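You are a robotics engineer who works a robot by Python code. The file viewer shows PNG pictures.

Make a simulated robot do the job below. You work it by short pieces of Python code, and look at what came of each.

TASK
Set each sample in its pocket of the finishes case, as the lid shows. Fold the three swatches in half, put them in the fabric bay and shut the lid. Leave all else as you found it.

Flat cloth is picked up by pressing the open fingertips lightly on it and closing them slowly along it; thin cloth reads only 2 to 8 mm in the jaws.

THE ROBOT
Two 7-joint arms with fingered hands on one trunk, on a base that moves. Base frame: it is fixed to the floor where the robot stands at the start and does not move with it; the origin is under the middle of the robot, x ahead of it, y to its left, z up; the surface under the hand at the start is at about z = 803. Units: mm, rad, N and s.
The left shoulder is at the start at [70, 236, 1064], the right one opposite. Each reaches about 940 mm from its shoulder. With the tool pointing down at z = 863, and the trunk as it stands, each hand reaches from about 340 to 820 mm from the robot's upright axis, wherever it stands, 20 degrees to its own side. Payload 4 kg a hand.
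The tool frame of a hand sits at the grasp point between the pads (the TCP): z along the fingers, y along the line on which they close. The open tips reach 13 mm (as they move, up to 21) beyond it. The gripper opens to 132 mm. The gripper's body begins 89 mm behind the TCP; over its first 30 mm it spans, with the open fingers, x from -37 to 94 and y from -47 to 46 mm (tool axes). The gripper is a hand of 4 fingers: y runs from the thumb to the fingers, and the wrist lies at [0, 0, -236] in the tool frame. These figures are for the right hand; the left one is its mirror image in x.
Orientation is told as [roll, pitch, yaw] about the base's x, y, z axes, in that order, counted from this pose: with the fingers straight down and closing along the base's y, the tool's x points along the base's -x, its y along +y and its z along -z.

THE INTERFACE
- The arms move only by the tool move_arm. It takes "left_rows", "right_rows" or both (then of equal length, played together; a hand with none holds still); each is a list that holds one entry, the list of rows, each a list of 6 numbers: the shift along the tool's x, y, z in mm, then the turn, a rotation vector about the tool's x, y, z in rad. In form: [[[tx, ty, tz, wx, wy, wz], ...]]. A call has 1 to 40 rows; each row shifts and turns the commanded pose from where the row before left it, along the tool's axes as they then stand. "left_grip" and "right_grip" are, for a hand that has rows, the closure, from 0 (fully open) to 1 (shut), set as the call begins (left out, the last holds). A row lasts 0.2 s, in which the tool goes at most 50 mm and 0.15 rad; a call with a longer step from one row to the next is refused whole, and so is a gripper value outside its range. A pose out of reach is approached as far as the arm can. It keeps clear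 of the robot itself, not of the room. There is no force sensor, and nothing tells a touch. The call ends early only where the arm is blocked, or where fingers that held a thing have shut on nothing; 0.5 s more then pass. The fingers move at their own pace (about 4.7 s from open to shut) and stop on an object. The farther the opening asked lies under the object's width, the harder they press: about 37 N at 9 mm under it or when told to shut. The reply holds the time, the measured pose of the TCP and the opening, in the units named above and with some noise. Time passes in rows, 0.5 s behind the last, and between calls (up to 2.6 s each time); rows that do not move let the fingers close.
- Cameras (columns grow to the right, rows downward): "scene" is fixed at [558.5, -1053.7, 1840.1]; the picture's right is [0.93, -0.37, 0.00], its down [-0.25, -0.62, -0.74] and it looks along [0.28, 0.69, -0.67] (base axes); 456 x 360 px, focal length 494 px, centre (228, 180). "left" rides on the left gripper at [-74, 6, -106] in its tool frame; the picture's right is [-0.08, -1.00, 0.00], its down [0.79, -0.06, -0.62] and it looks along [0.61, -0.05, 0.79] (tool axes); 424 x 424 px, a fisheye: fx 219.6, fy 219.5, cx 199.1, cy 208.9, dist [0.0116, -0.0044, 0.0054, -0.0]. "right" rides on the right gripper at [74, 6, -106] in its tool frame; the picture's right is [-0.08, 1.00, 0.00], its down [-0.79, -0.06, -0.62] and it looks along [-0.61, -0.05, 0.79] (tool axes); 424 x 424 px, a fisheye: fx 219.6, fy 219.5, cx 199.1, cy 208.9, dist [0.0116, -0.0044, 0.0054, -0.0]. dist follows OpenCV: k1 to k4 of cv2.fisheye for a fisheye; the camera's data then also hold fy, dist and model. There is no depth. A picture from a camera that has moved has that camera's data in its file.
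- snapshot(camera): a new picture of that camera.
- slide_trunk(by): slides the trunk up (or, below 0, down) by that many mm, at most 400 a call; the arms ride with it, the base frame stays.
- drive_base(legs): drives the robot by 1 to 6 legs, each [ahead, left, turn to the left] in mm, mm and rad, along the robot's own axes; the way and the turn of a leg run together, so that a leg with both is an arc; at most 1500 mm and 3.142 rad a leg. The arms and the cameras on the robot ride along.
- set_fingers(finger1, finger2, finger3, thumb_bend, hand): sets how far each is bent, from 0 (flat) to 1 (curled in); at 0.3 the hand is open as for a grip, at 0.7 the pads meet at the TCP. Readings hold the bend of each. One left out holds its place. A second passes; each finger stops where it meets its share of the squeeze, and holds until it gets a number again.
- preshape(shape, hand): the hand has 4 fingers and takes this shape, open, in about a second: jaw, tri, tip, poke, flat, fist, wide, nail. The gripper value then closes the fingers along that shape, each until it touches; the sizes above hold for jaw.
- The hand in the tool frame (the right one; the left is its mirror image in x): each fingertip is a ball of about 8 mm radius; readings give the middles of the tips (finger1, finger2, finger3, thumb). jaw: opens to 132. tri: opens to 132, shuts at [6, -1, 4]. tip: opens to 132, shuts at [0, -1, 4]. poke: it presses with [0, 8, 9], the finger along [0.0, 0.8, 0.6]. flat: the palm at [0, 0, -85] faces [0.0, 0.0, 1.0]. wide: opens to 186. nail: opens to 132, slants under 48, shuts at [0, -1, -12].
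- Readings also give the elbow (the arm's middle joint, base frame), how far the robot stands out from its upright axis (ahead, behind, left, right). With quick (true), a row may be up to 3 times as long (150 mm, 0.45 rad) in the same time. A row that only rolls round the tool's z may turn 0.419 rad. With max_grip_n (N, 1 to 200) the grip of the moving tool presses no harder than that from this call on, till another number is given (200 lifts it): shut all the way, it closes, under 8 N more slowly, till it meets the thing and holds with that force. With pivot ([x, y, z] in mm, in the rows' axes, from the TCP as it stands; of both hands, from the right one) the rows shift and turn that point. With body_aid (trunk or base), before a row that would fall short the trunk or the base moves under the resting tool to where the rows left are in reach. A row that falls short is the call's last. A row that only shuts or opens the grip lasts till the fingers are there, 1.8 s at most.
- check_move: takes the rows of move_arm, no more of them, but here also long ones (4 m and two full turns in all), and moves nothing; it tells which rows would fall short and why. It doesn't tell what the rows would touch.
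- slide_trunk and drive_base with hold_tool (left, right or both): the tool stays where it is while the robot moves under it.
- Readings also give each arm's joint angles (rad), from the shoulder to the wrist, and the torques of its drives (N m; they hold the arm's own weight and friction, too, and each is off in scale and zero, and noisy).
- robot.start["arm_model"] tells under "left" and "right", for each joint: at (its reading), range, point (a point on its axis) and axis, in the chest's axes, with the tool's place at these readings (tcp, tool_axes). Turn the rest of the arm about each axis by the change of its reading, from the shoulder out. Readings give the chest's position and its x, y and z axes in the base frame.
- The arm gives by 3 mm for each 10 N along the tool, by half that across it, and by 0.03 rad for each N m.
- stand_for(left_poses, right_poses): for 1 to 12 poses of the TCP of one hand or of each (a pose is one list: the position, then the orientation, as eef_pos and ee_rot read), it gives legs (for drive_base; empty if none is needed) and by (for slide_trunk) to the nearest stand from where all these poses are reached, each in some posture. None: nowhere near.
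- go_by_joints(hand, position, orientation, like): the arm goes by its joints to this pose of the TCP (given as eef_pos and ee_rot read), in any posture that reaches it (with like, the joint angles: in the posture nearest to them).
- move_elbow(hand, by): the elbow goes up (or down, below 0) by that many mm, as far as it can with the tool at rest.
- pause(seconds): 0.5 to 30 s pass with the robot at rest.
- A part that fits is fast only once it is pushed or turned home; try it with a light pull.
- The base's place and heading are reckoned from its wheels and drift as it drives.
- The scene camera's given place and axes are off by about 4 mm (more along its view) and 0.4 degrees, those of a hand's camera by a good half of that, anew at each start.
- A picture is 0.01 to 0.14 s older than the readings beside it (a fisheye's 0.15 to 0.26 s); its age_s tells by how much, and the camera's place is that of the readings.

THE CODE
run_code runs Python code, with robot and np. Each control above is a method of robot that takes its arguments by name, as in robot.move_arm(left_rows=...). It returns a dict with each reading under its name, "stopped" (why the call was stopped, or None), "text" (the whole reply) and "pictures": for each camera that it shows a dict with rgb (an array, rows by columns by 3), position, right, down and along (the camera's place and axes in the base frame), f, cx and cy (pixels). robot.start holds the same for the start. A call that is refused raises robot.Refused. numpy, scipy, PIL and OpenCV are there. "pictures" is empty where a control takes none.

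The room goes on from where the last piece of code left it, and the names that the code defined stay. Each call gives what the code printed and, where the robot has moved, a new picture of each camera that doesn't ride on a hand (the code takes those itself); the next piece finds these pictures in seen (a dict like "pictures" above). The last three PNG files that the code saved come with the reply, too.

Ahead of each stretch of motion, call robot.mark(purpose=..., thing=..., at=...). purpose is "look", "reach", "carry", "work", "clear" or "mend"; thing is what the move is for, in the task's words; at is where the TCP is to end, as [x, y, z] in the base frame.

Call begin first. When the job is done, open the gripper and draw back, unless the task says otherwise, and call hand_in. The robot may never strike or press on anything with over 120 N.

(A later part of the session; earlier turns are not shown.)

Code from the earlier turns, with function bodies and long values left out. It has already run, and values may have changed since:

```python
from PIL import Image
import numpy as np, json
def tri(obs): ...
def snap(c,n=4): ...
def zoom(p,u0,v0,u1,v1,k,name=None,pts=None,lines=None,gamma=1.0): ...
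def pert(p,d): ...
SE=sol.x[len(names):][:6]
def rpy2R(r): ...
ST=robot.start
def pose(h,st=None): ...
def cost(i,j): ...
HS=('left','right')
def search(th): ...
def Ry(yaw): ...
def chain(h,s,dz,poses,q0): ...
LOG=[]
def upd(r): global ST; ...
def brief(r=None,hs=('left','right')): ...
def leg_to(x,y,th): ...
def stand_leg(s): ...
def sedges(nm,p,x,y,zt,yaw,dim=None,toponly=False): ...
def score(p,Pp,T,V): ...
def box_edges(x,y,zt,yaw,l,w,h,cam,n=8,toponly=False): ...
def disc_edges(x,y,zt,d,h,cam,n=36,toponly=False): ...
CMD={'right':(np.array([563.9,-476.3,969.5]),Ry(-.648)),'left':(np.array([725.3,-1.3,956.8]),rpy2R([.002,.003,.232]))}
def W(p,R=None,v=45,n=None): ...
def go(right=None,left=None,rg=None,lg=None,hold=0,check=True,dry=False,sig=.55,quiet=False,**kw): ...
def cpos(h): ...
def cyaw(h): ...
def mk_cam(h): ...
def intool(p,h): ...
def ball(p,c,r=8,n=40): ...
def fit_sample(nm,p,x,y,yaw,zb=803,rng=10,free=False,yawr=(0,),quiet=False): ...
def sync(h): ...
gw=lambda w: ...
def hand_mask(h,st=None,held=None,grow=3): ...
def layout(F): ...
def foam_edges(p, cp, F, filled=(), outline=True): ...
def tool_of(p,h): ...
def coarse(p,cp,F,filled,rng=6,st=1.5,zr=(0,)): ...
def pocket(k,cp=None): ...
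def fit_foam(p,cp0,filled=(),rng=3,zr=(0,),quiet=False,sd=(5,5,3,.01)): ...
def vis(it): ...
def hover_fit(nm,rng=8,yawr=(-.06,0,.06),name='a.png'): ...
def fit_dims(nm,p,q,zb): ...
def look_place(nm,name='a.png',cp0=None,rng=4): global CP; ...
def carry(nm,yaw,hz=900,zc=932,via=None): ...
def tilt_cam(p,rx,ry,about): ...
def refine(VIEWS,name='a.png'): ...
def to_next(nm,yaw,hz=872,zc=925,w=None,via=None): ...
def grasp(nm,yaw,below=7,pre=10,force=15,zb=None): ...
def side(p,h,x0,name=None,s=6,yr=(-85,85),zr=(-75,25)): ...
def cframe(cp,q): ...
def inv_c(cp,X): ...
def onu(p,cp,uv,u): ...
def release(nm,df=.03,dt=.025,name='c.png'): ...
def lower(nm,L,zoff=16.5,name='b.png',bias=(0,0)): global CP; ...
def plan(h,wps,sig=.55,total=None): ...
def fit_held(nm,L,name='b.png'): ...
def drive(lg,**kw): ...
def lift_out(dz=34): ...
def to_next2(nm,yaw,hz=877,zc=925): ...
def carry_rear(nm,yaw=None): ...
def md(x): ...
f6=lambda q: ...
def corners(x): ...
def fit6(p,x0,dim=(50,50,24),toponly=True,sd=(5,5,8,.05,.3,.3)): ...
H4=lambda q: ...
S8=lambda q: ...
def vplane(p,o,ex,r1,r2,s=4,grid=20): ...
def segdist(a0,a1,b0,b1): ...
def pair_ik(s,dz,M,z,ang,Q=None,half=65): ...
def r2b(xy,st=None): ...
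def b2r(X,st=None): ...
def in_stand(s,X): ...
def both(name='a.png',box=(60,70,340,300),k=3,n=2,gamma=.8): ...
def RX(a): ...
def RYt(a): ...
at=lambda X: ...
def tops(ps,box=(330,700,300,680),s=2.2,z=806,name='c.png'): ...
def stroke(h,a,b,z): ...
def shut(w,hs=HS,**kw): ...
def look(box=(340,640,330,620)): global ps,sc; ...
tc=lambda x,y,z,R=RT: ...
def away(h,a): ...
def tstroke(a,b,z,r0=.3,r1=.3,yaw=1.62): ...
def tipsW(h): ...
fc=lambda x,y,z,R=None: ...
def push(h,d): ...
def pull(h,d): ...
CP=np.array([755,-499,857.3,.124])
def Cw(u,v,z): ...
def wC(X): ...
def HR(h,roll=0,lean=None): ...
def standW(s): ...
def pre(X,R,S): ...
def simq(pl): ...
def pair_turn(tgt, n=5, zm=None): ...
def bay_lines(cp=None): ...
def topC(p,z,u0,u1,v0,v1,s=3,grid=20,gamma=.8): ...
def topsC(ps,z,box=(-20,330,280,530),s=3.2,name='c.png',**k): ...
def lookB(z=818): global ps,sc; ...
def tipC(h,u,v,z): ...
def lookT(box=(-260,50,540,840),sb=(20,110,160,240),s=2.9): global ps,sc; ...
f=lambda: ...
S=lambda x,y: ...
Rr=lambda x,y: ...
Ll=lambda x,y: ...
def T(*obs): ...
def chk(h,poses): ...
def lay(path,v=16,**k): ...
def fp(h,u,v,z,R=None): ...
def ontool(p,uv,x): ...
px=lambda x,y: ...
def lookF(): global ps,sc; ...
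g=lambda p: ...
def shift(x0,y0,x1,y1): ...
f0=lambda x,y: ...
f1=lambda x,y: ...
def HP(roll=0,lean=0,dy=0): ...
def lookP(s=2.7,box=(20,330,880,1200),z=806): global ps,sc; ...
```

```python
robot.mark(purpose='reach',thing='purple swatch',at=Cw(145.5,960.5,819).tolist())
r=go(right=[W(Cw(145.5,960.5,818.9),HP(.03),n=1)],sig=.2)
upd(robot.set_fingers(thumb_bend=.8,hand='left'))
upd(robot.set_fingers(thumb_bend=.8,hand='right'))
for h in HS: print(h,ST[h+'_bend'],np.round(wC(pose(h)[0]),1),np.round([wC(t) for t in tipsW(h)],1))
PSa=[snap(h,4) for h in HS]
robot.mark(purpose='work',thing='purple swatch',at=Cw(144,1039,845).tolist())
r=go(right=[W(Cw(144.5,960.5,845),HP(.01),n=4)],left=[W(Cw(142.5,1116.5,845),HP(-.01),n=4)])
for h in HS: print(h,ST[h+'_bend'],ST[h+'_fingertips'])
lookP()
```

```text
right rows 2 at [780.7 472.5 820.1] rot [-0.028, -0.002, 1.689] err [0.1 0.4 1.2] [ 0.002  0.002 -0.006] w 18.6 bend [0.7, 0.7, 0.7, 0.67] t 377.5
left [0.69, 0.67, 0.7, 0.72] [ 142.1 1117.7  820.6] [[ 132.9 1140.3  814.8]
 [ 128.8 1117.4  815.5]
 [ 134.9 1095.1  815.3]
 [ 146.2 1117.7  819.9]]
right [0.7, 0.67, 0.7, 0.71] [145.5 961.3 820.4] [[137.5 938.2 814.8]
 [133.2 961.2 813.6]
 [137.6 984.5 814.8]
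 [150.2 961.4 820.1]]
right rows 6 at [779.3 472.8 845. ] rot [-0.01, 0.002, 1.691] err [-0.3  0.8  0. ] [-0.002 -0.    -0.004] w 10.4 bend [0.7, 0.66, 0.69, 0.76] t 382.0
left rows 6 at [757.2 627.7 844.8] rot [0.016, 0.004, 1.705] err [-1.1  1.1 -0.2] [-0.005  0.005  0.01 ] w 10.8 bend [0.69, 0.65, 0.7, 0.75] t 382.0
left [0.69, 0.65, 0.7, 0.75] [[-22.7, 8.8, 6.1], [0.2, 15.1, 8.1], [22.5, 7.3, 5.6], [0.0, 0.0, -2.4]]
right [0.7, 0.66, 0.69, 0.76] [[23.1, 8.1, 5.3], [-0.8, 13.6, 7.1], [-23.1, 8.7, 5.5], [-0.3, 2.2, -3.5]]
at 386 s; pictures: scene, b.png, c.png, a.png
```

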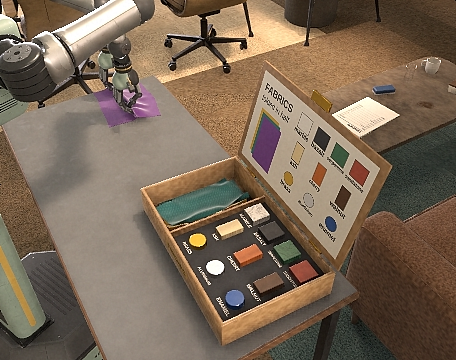

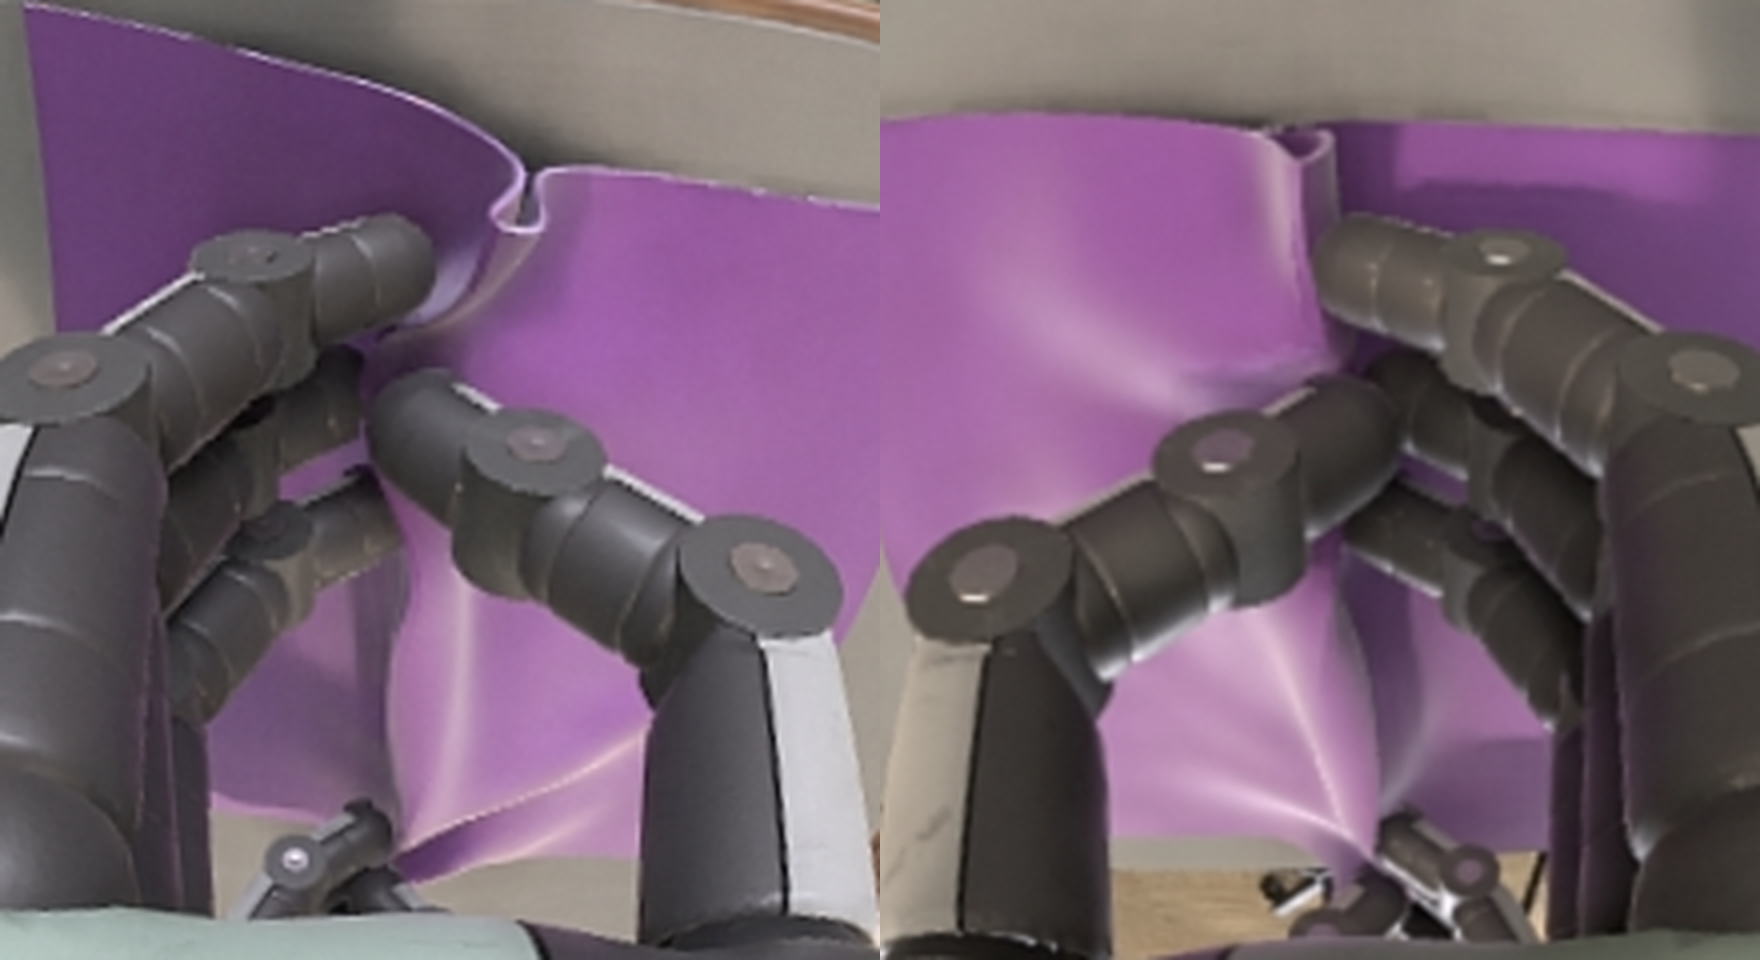

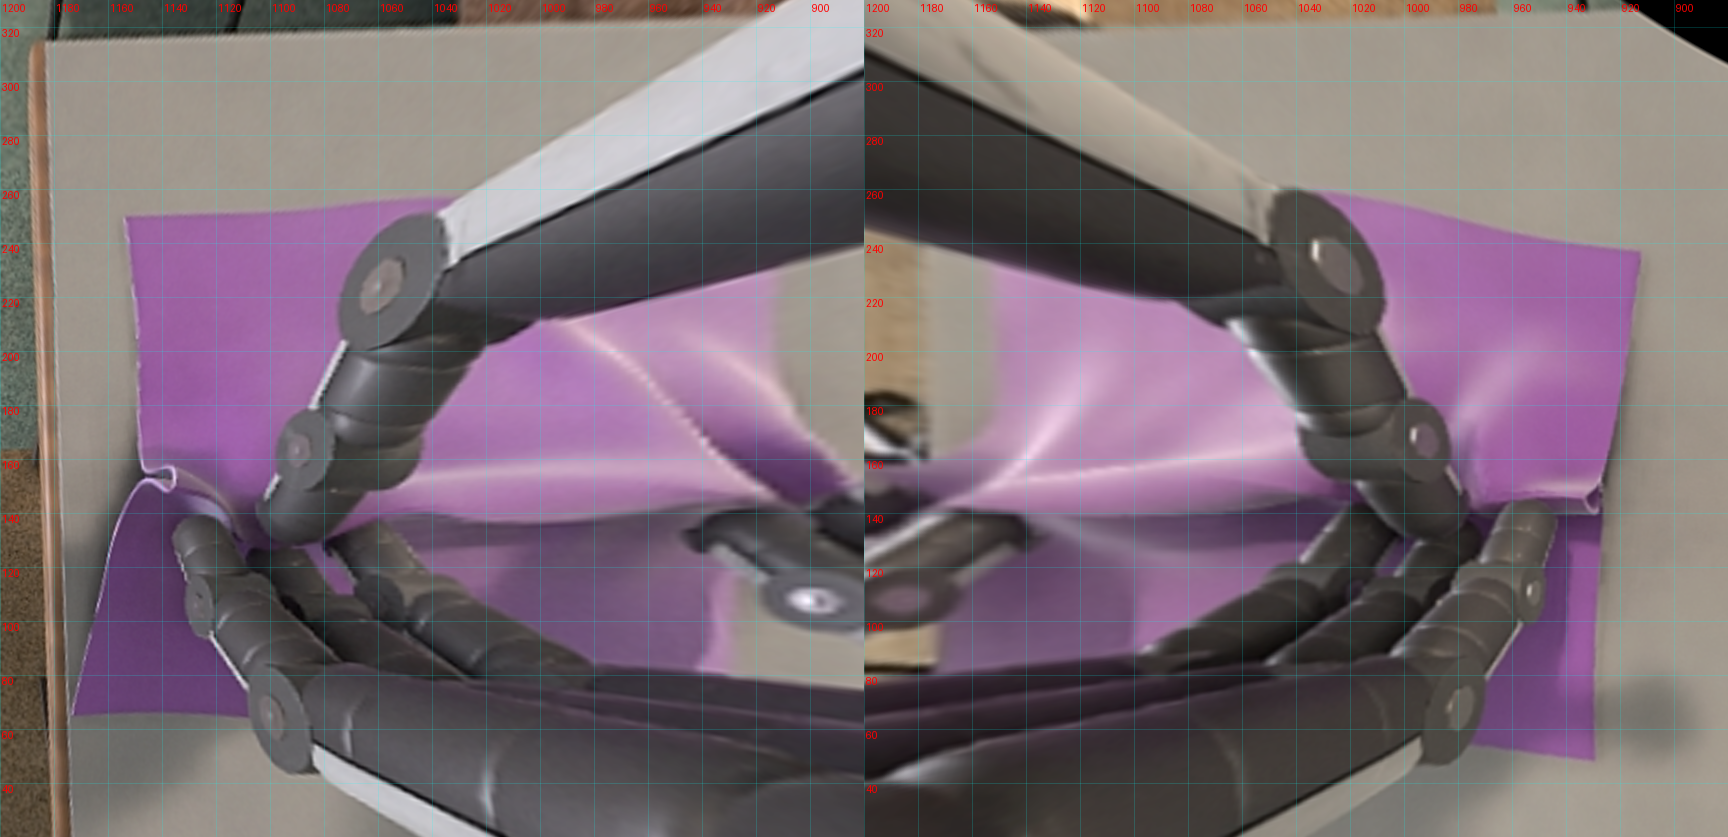

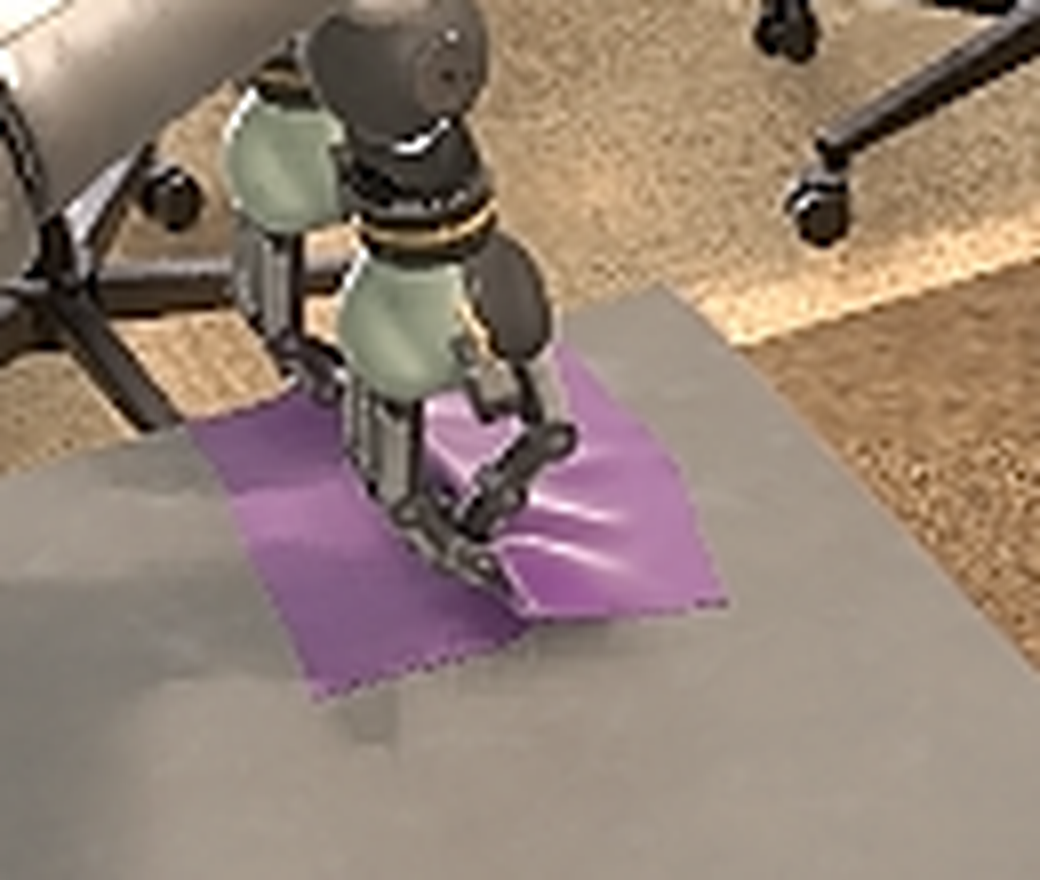

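```python
robot.mark(purpose='work',thing='purple swatch',at=Cw(144,1039,958).tolist())
r=go(right=[W(Cw(144,960.5,958),HP(-.1,-.06),v=20)],left=[W(Cw(143,1116.5,958),HP(-.1,-.05),v=20)])
for h in HS: print(h,ST[h+'_bend'],ST[h+'_fingertips'])
ps=[snap(h,4) for h in HS]
Image.fromarray(np.concatenate([np.array(zoom(p,60,60,340,340,3,gamma=.7)) for p in ps],1)).save('b.png')
sc=snap('scene',6); zoom(sc,70,20,200,150,8,'a.png',gamma=.8)
```

```text
right rows 7 at [778.8 472.1 958.1] rot [0.101, -0.059, 1.69] err [-0.3  0.2  0.1] [-0.001  0.001 -0.005] w 10.4 bend [0.7, 0.66, 0.7, 0.76] t 387.9
left rows 7 at [758.5 627.3 958.4] rot [0.104, -0.054, 1.709] err [-0.3  0.7  0.4] [0.003 0.004 0.014] w 10.6 bend [0.69, 0.65, 0.7, 0.75] t 387.9
left [0.69, 0.65, 0.7, 0.75] [[-22.9, 8.2, 6.8], [0.2, 15.1, 8.1], [22.5, 7.3, 5.6], [0.0, 0.0, -2.4]]
right [0.7, 0.66, 0.7, 0.76] [[23.1, 8.1, 5.3], [-0.8, 13.6, 7.1], [-23.5, 7.5, 5.3], [-0.3, 3.2, -3.9]]
at 389 s; pictures: scene, b.png, a.png
```

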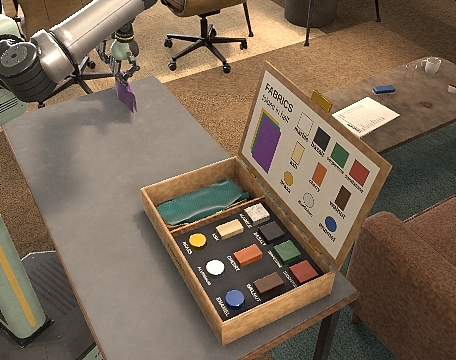

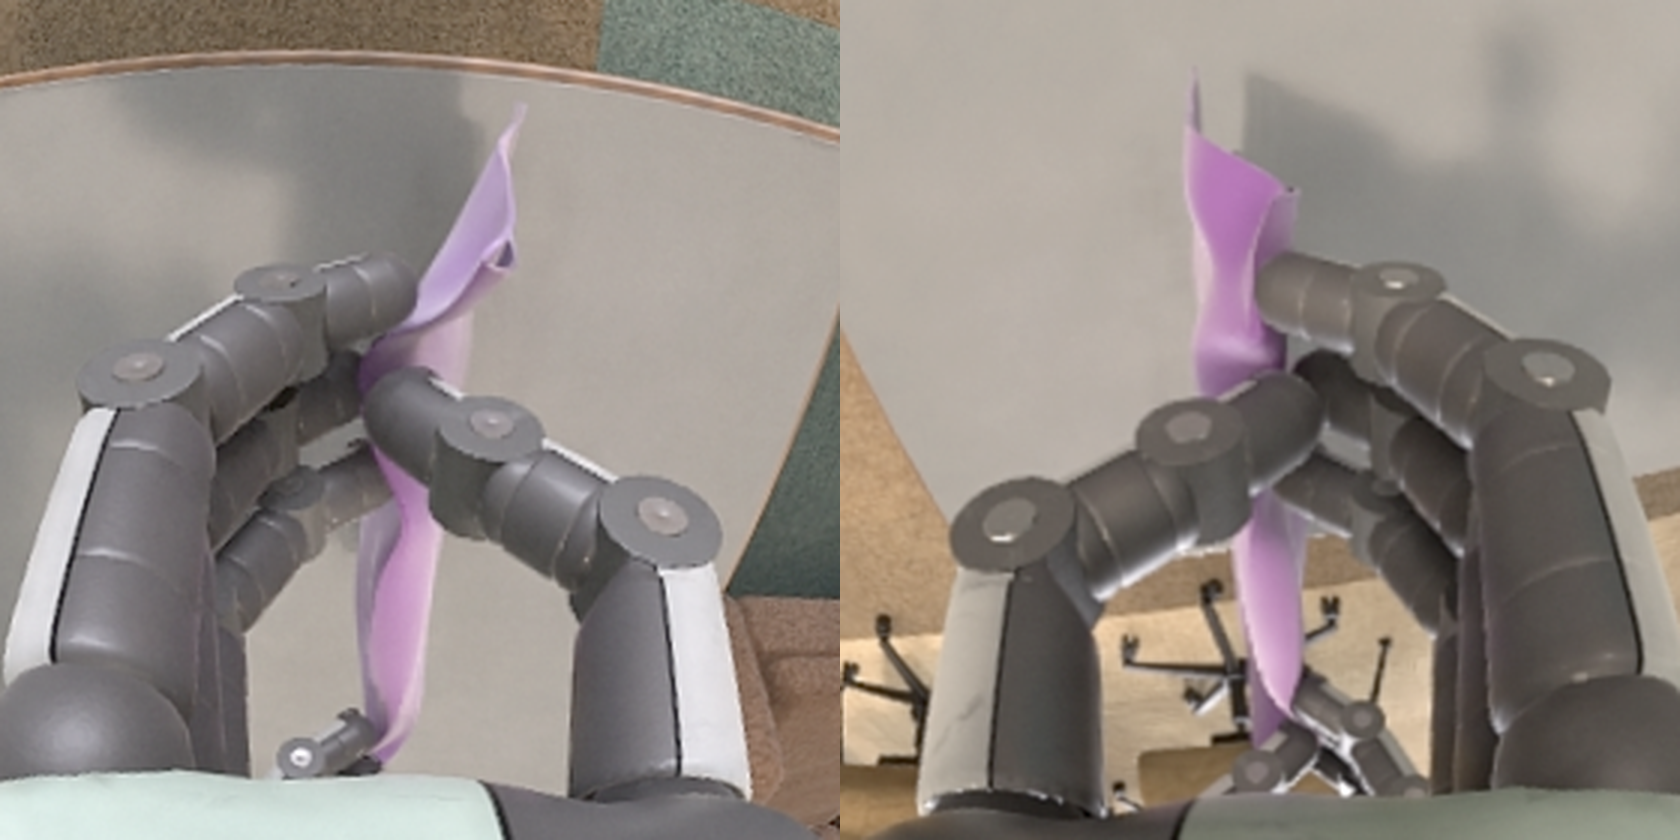

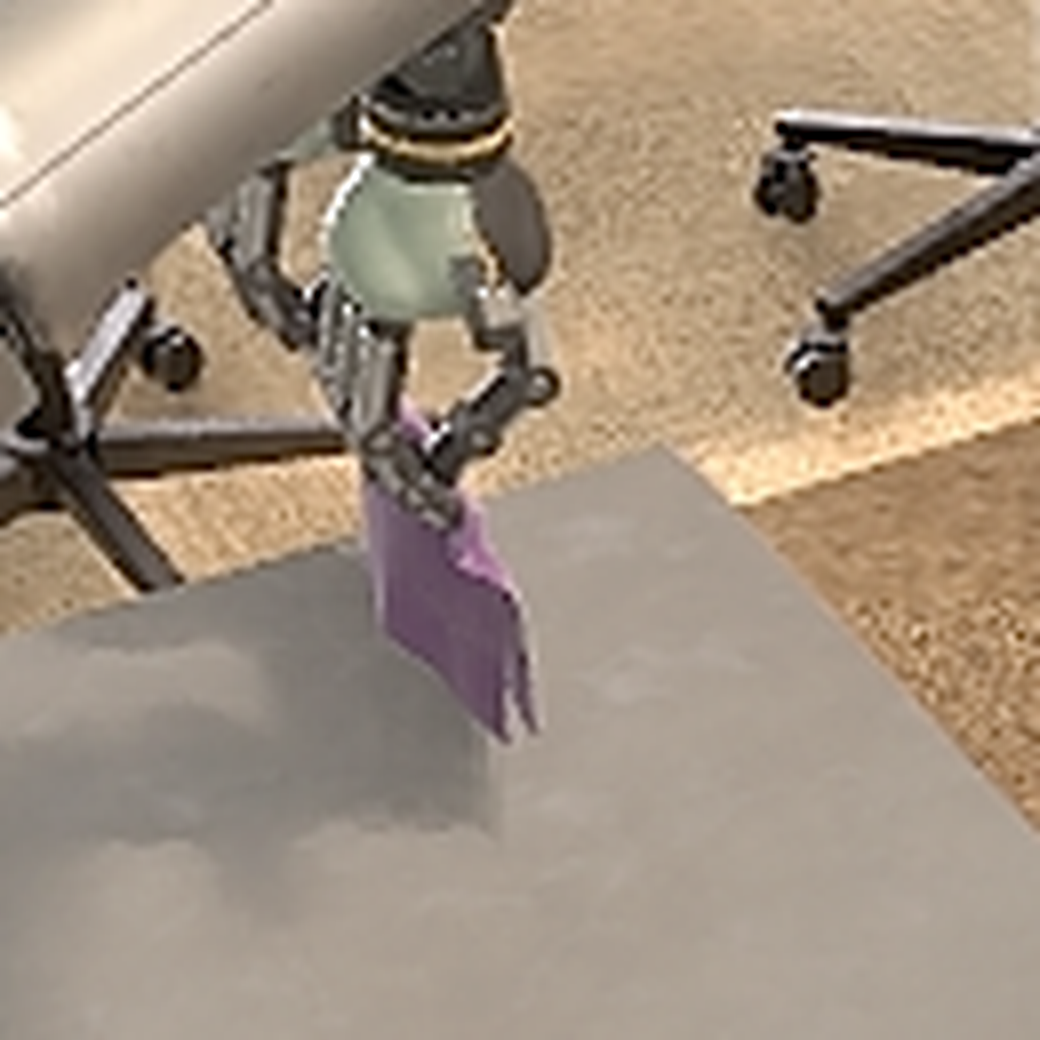

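```python
DY=-.022
SP2=(-345,651,-.57); SW2=standW(SP2)
UH={'left':236.5,'right':80.5}; DV={'left':-1.7,'right':1.7}; LEAN={'left':-.1,'right':-.1}
def HB(h,roll=0): return Ry(CP[3]+DY)@RYt(LEAN[h])@RX(roll)
path=[(474,958,-.1),(443,935,-.2),(415,893,-.2),(392,870,-.05),(366,858,.15),(350,855,.3)]
a={}
for h in HS: a.update(chk(h,[pre(Cw(UH[h],v+DV[h],z),HB(h,ro),SW2) for v,z,ro in path]))
print(robot.check_move(**a)['text'].split('\n')[0])
tg={h:pre(Cw(UH[h],474+DV[h],958),HB(h,-.1),SW2) for h in HS}
wp=pair_turn(tg,n=6)
ws={h:[W(p,R,v=24) for p,R in wp[h]] for h in HS}
pl={h:plan(h,ws[h],total=9) for h in HS}
print([round(np.linalg.norm(a_[0]-b_[0]),1) for a_,b_ in zip(pl['left'],pl['right'])],[round(o[0]) for o in simq(pl)])
go(**ws,dry=True)
```

```text
every row is in reach
[np.float64(155.7), np.float64(155.5), np.float64(155.5), np.float64(155.5), np.float64(155.6), np.float64(155.6), np.float64(155.7), np.float64(155.8), np.float64(156.0)] [137, 137, 137, 137, 137, 136, 136, 136, 136]
rows 7 check: ok
at 389 s; pictures: scene
```

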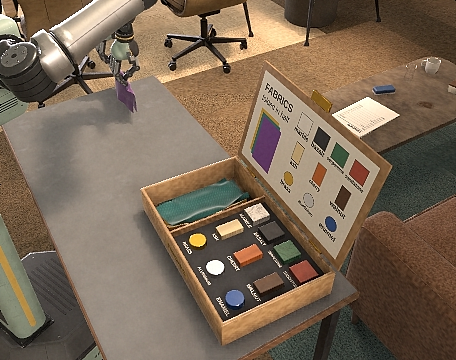

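```python
robot.mark(purpose='carry',thing='purple swatch',at=Cw(158,553,958).tolist())
r=go(**ws)
if r and not r['stopped']: drive(leg_to(*standW((-345,730,-.57))))
for h in HS: print(h, np.round(wC(pose(h)[0]),1),ST[h+'_bend'])
ps=[snap(h,6) for h in HS]
Image.fromarray(np.concatenate([np.array(zoom(p,30,20,390,330,2,gamma=.8)) for p in ps],1)).save('b.png')
topsC(ps,887,(-40,330,380,620),3.2)
sc=snap('scene',8); zoom(sc,100,90,270,250,6,'a.png',gamma=.9)
```

```text
right rows 7 at [655.1 531.6 957.9] rot [0.105, -0.094, 1.089] err [-1.1  1.4 -0.1] [-0.003  0.007 -0.001] w 10.4 bend [0.7, 0.66, 0.7, 0.77] t 390.7
left rows 7 at [727.4 670.1 958.6] rot [0.103, -0.098, 1.103] err [-0.9  1.6  0.6] [-0.     0.004  0.013] w 10.6 bend [0.69, 0.65, 0.7, 0.75] t 390.7
left [922.2, 80.5, 958.6] [0.103, -0.098, 0.119] cmd rot [ 0.1  -0.1   0.11] w 10.6
right [767.6, 63.8, 958.2] [0.105, -0.096, 0.105] cmd rot [ 0.1  -0.1   0.11] w 10.4
base [324.3, 184.2, -0.438] t 393.9
left [237.6 554.4 958.6] [0.69, 0.65, 0.7, 0.76]
right [ 82.1 556.9 958.2] [0.7, 0.66, 0.7, 0.77]
at 396 s; pictures: scene, b.png, c.png, a.png
```

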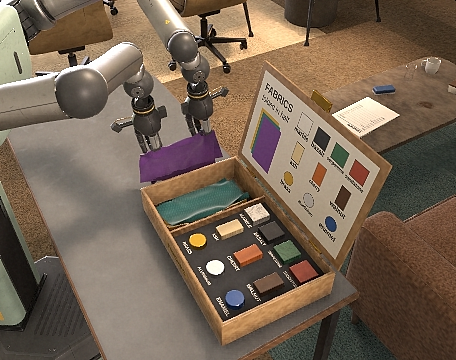

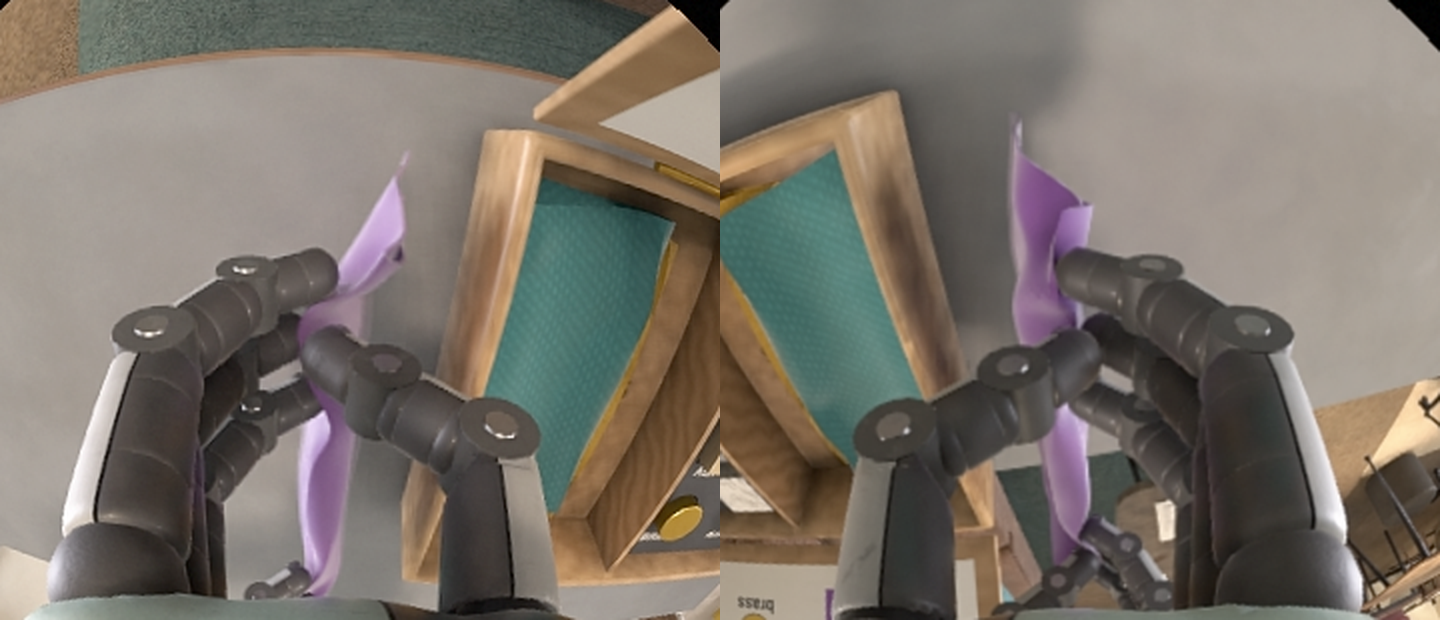

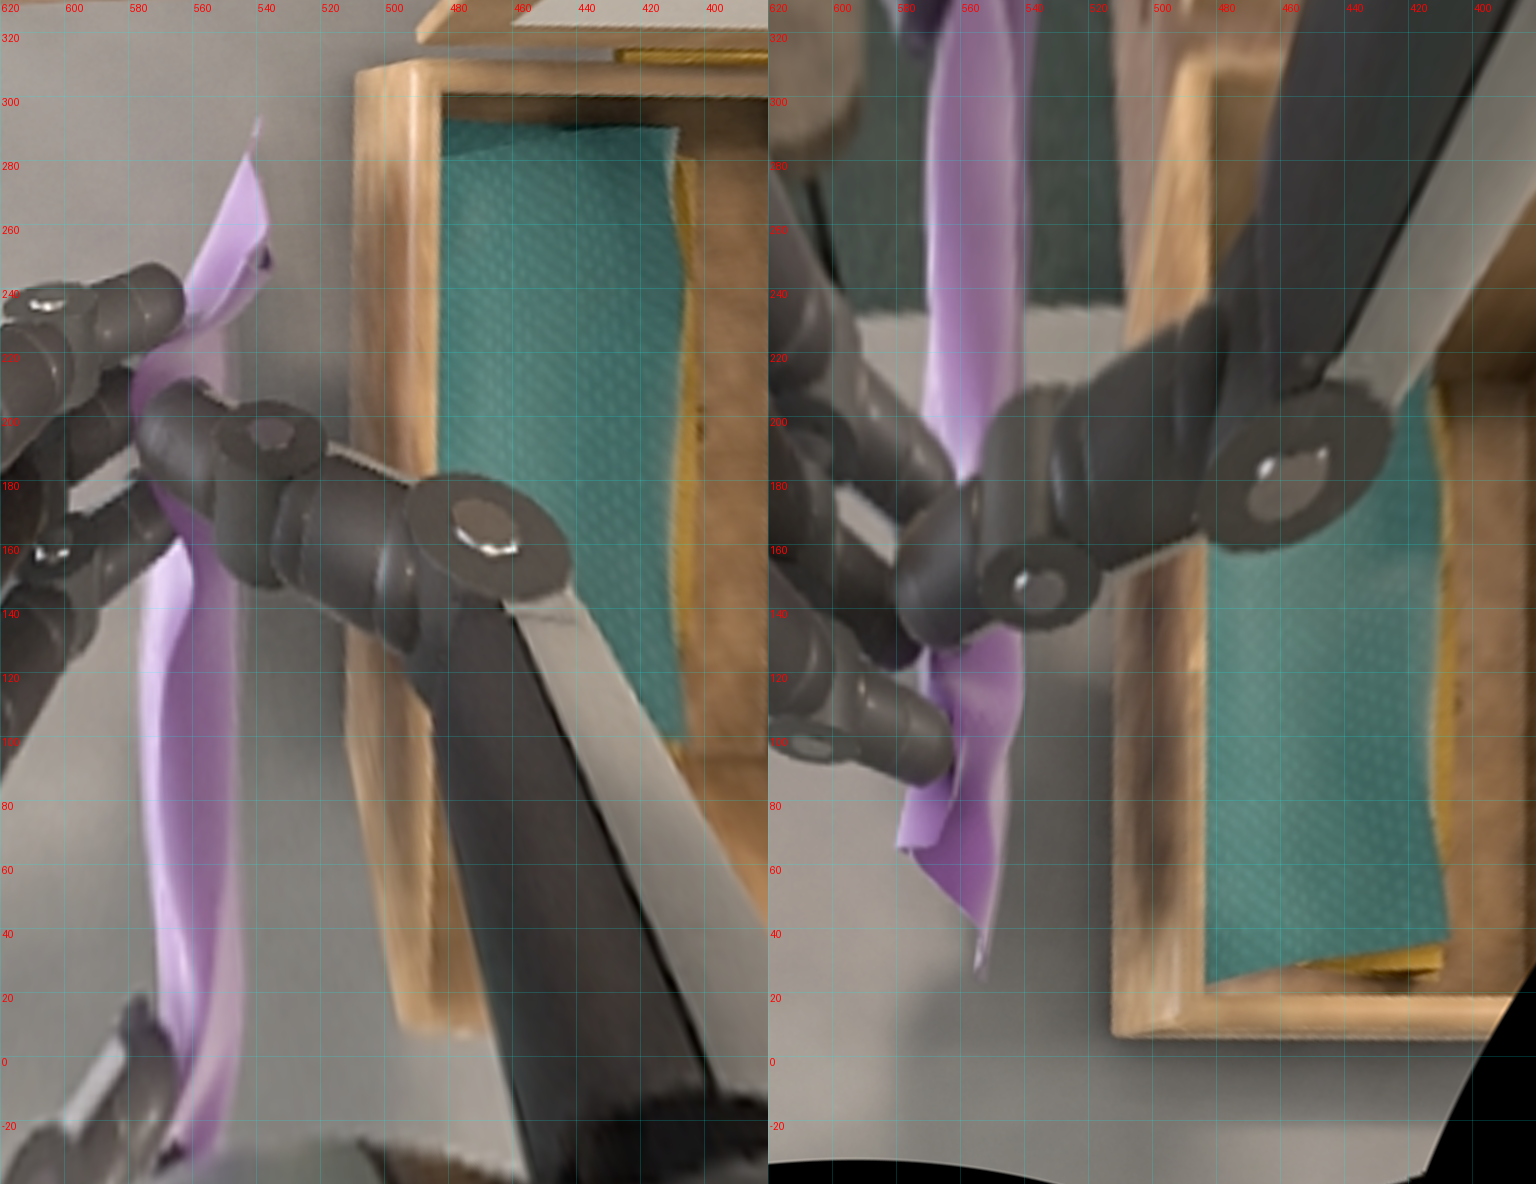

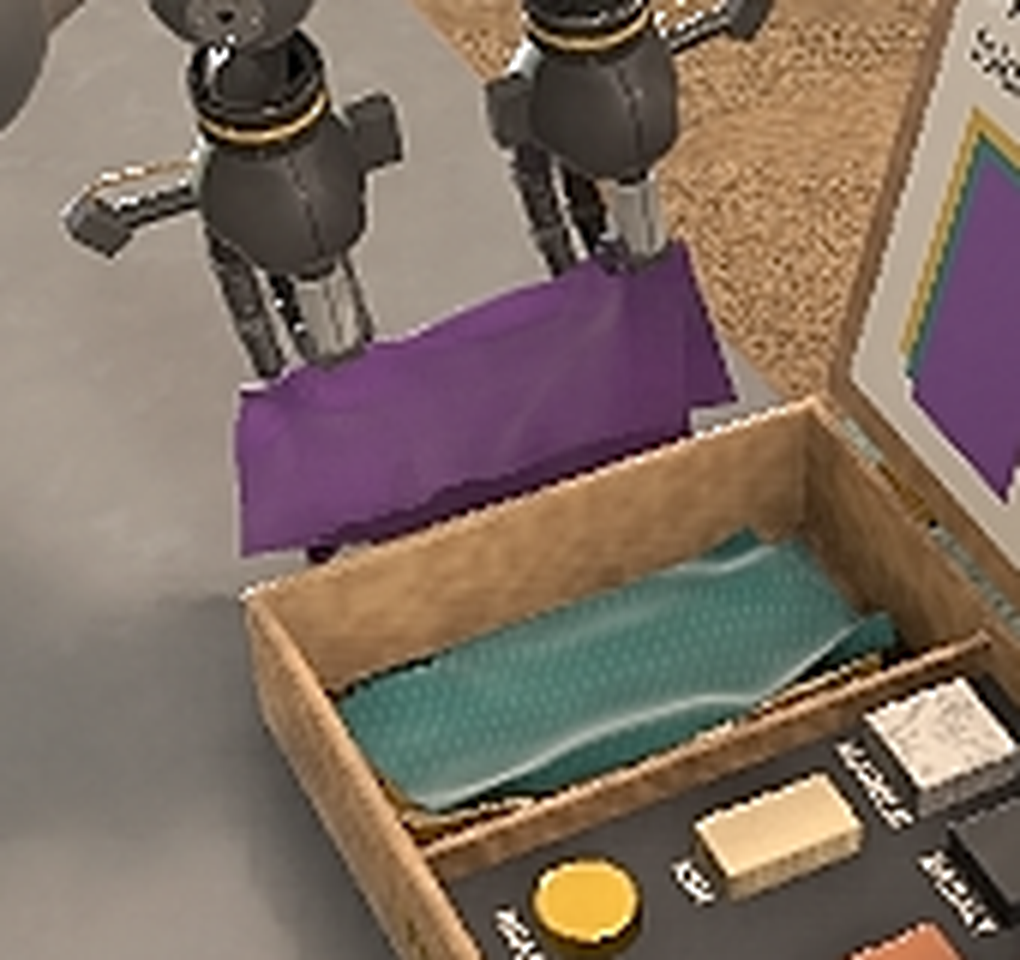

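```python
sc=snap('scene',16); ps=[snap(h,12) for h in HS]; sc2=pert(sc,SE)
zoom(sc,130,120,235,195,12,'a.png',gamma=.55)
Image.fromarray(np.concatenate([np.array(zoom(ps[0],160,80,260,230,7,gamma=.8)),np.array(zoom(ps[1],150,65,250,215,7,gamma=.8))],1)).save('b.png')
S=lambda x,y:(100+x/6,90+y/6); Rr=lambda x,y:(30+(x-720)/2,20+y/2); Ll=lambda x,y:(30+x/2,20+y/2)
for nm,obs in dict(nearT=[(sc2,S(242,555)),(ps[1],Rr(1016,115))],farF=[(sc2,S(735,400)),(ps[0],Ll(407,150))],nearcrest=[(sc2,S(243,394)),(ps[1],Rr(1088,205))],farcrest=[(sc2,S(682,242)),(ps[0],Ll(400,255))]).items():
    o=tri(obs); print(nm,np.round(wC(o[0]),1),o[1])
# earlier stop: the same corners, in the right hand's frame
L0=[L for L in LOG if abs(L['time_s']-387.9)<.05][0]
Pp=np.array(L0['right_eef_pos']); Rp=rpy2R(L0['right_ee_rot']) if 'rpy2R' in globals() else None
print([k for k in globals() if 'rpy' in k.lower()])
Pn,Rn=pose('right'); Q=Rp@Rn.T; q=dict(ps[1]); q['position']=Pp+Q@(ps[1]['position']-Pn)
for k in ('right','down','along'): q[k]=Q@ps[1][k]
R3=lambda x,y:(60+(x-840)/3,60+y/3)
for nm,obs in dict(T=[(sc2,(70+538/8,20+735/8)),(q,R3(1193,68))],F=[(sc2,(70+508/8,20+742/8)),(q,R3(1240,152))]).items():
    o=tri(obs); print(nm,np.round(wC(o[0]),1),np.round(wC(Pn+Q.T@(o[0]-Pp)),1),o[1])
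```

```text
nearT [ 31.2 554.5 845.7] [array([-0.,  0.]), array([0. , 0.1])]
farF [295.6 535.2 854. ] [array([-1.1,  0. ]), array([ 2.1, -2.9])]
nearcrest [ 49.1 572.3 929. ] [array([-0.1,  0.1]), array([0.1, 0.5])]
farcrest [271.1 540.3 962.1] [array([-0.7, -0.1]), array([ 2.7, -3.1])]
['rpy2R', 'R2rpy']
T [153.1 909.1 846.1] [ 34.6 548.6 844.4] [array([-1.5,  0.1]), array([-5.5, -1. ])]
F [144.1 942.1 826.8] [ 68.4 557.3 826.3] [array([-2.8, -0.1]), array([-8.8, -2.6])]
at 396 s; pictures: a.png, b.png
```

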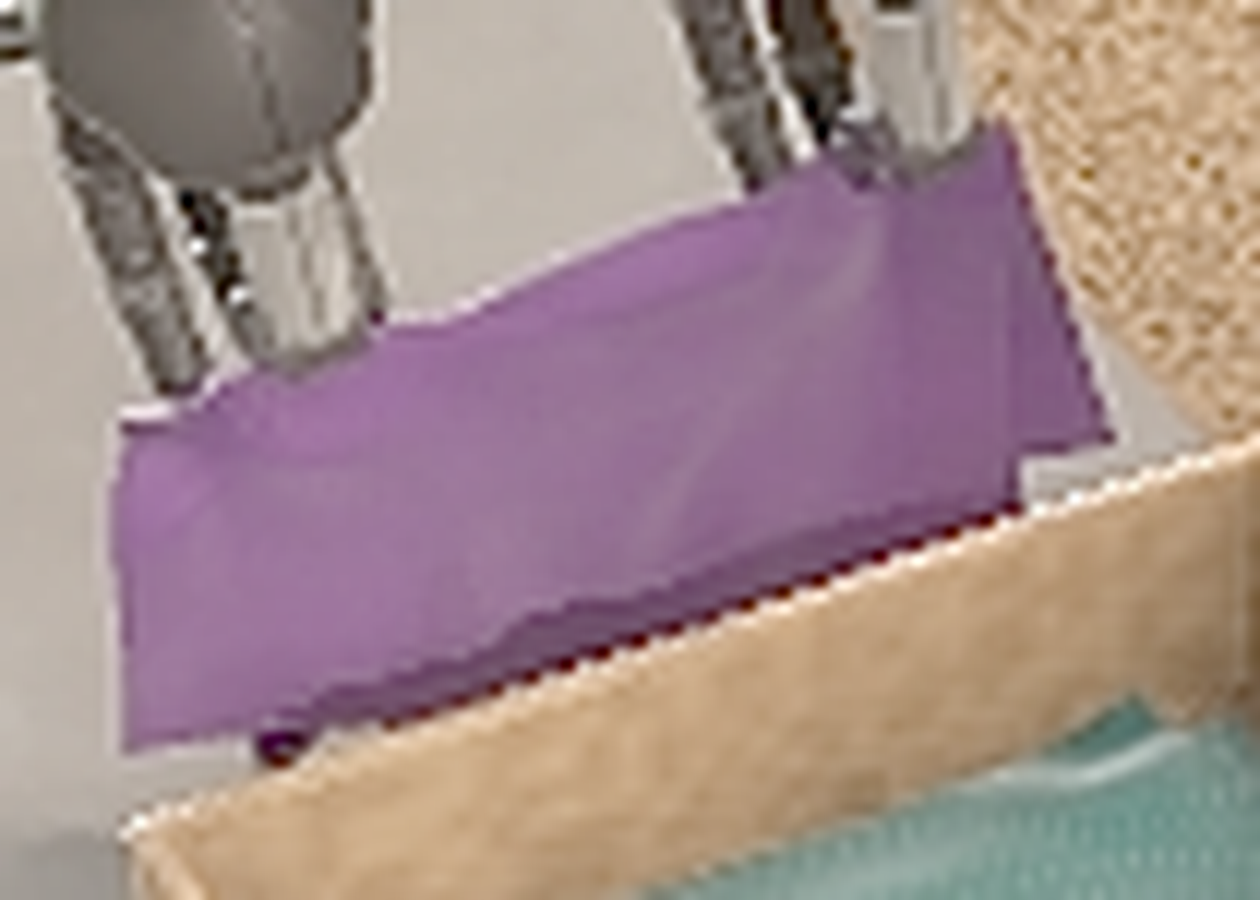

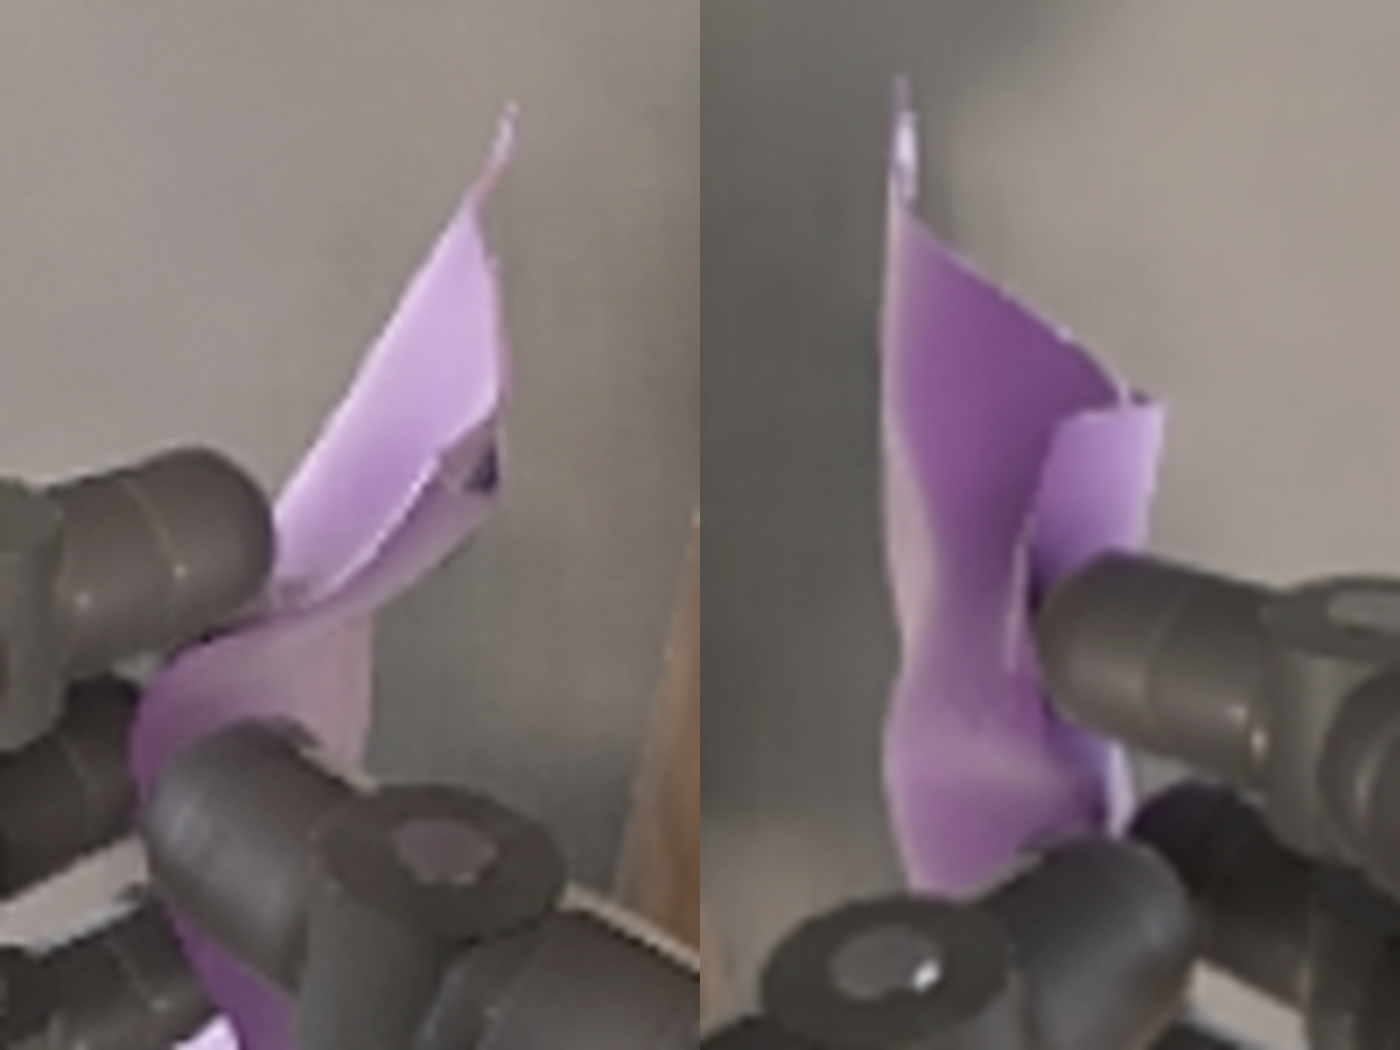

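```python
DY=-.005; DV={'left':-.4,'right':.4}; UH={'left':233.5,'right':77.5}
robot.mark(purpose='carry',thing='purple swatch',at=Cw(155,474,958).tolist())
drive(leg_to(*standW((-350,648,-.552))))
for h in HS: print(h, np.round(wC(pose(h)[0]),1),ST[h+'_bend'])
def lay(path,v=16,**k): return go(**{h:[W(Cw(UH[h],vv+DV[h],z),HB(h,ro),v=v) for vv,z,ro in path] for h in HS},**k)
robot.mark(purpose='carry',thing='purple swatch',at=Cw(155,371,871).tolist())
r=lay([(446,935,-.2),(418,897,-.2)])
ps=[snap(h,5) for h in HS]
Image.fromarray(np.concatenate([np.array(zoom(p,30,20,390,330,2,gamma=.85)) for p in ps],1)).save('b.png')
topsC(ps,887,(-40,330,340,580),3.2)
sc=snap('scene',6); zoom(sc,110,100,270,250,6,'a.png',gamma=.9)
```

```text
left [925.1, -0.4, 958.4] [0.105, -0.098, 0.125] cmd rot [ 0.1   -0.1    0.113] w 10.6
right [770.6, -18.6, 958.3] [0.107, -0.096, 0.112] cmd rot [ 0.1   -0.1    0.113] w 10.4
base [322.0, 97.2, -0.435] t 397.5
left [230.5 473.7 958.4] [0.69, 0.65, 0.7, 0.76]
right [ 74.9 474.8 958.3] [0.7, 0.66, 0.7, 0.77]
right rows 7 at [779.9 -73.7 896.2] rot [0.206, -0.094, 0.12] err [-0.3  0.5 -0.8] [0.005 0.007 0.002] w 10.4 bend [0.7, 0.66, 0.7, 0.77] t 399.5
left rows 7 at [935.2 -54.5 896.9] rot [0.202, -0.101, 0.129] err [ 0.1  1.2 -0.1] [ 0.002 -0.001  0.01 ] w 10.6 bend [0.7, 0.65, 0.7, 0.76] t 399.5
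at 400 s; pictures: scene, b.png, c.png, a.png
```

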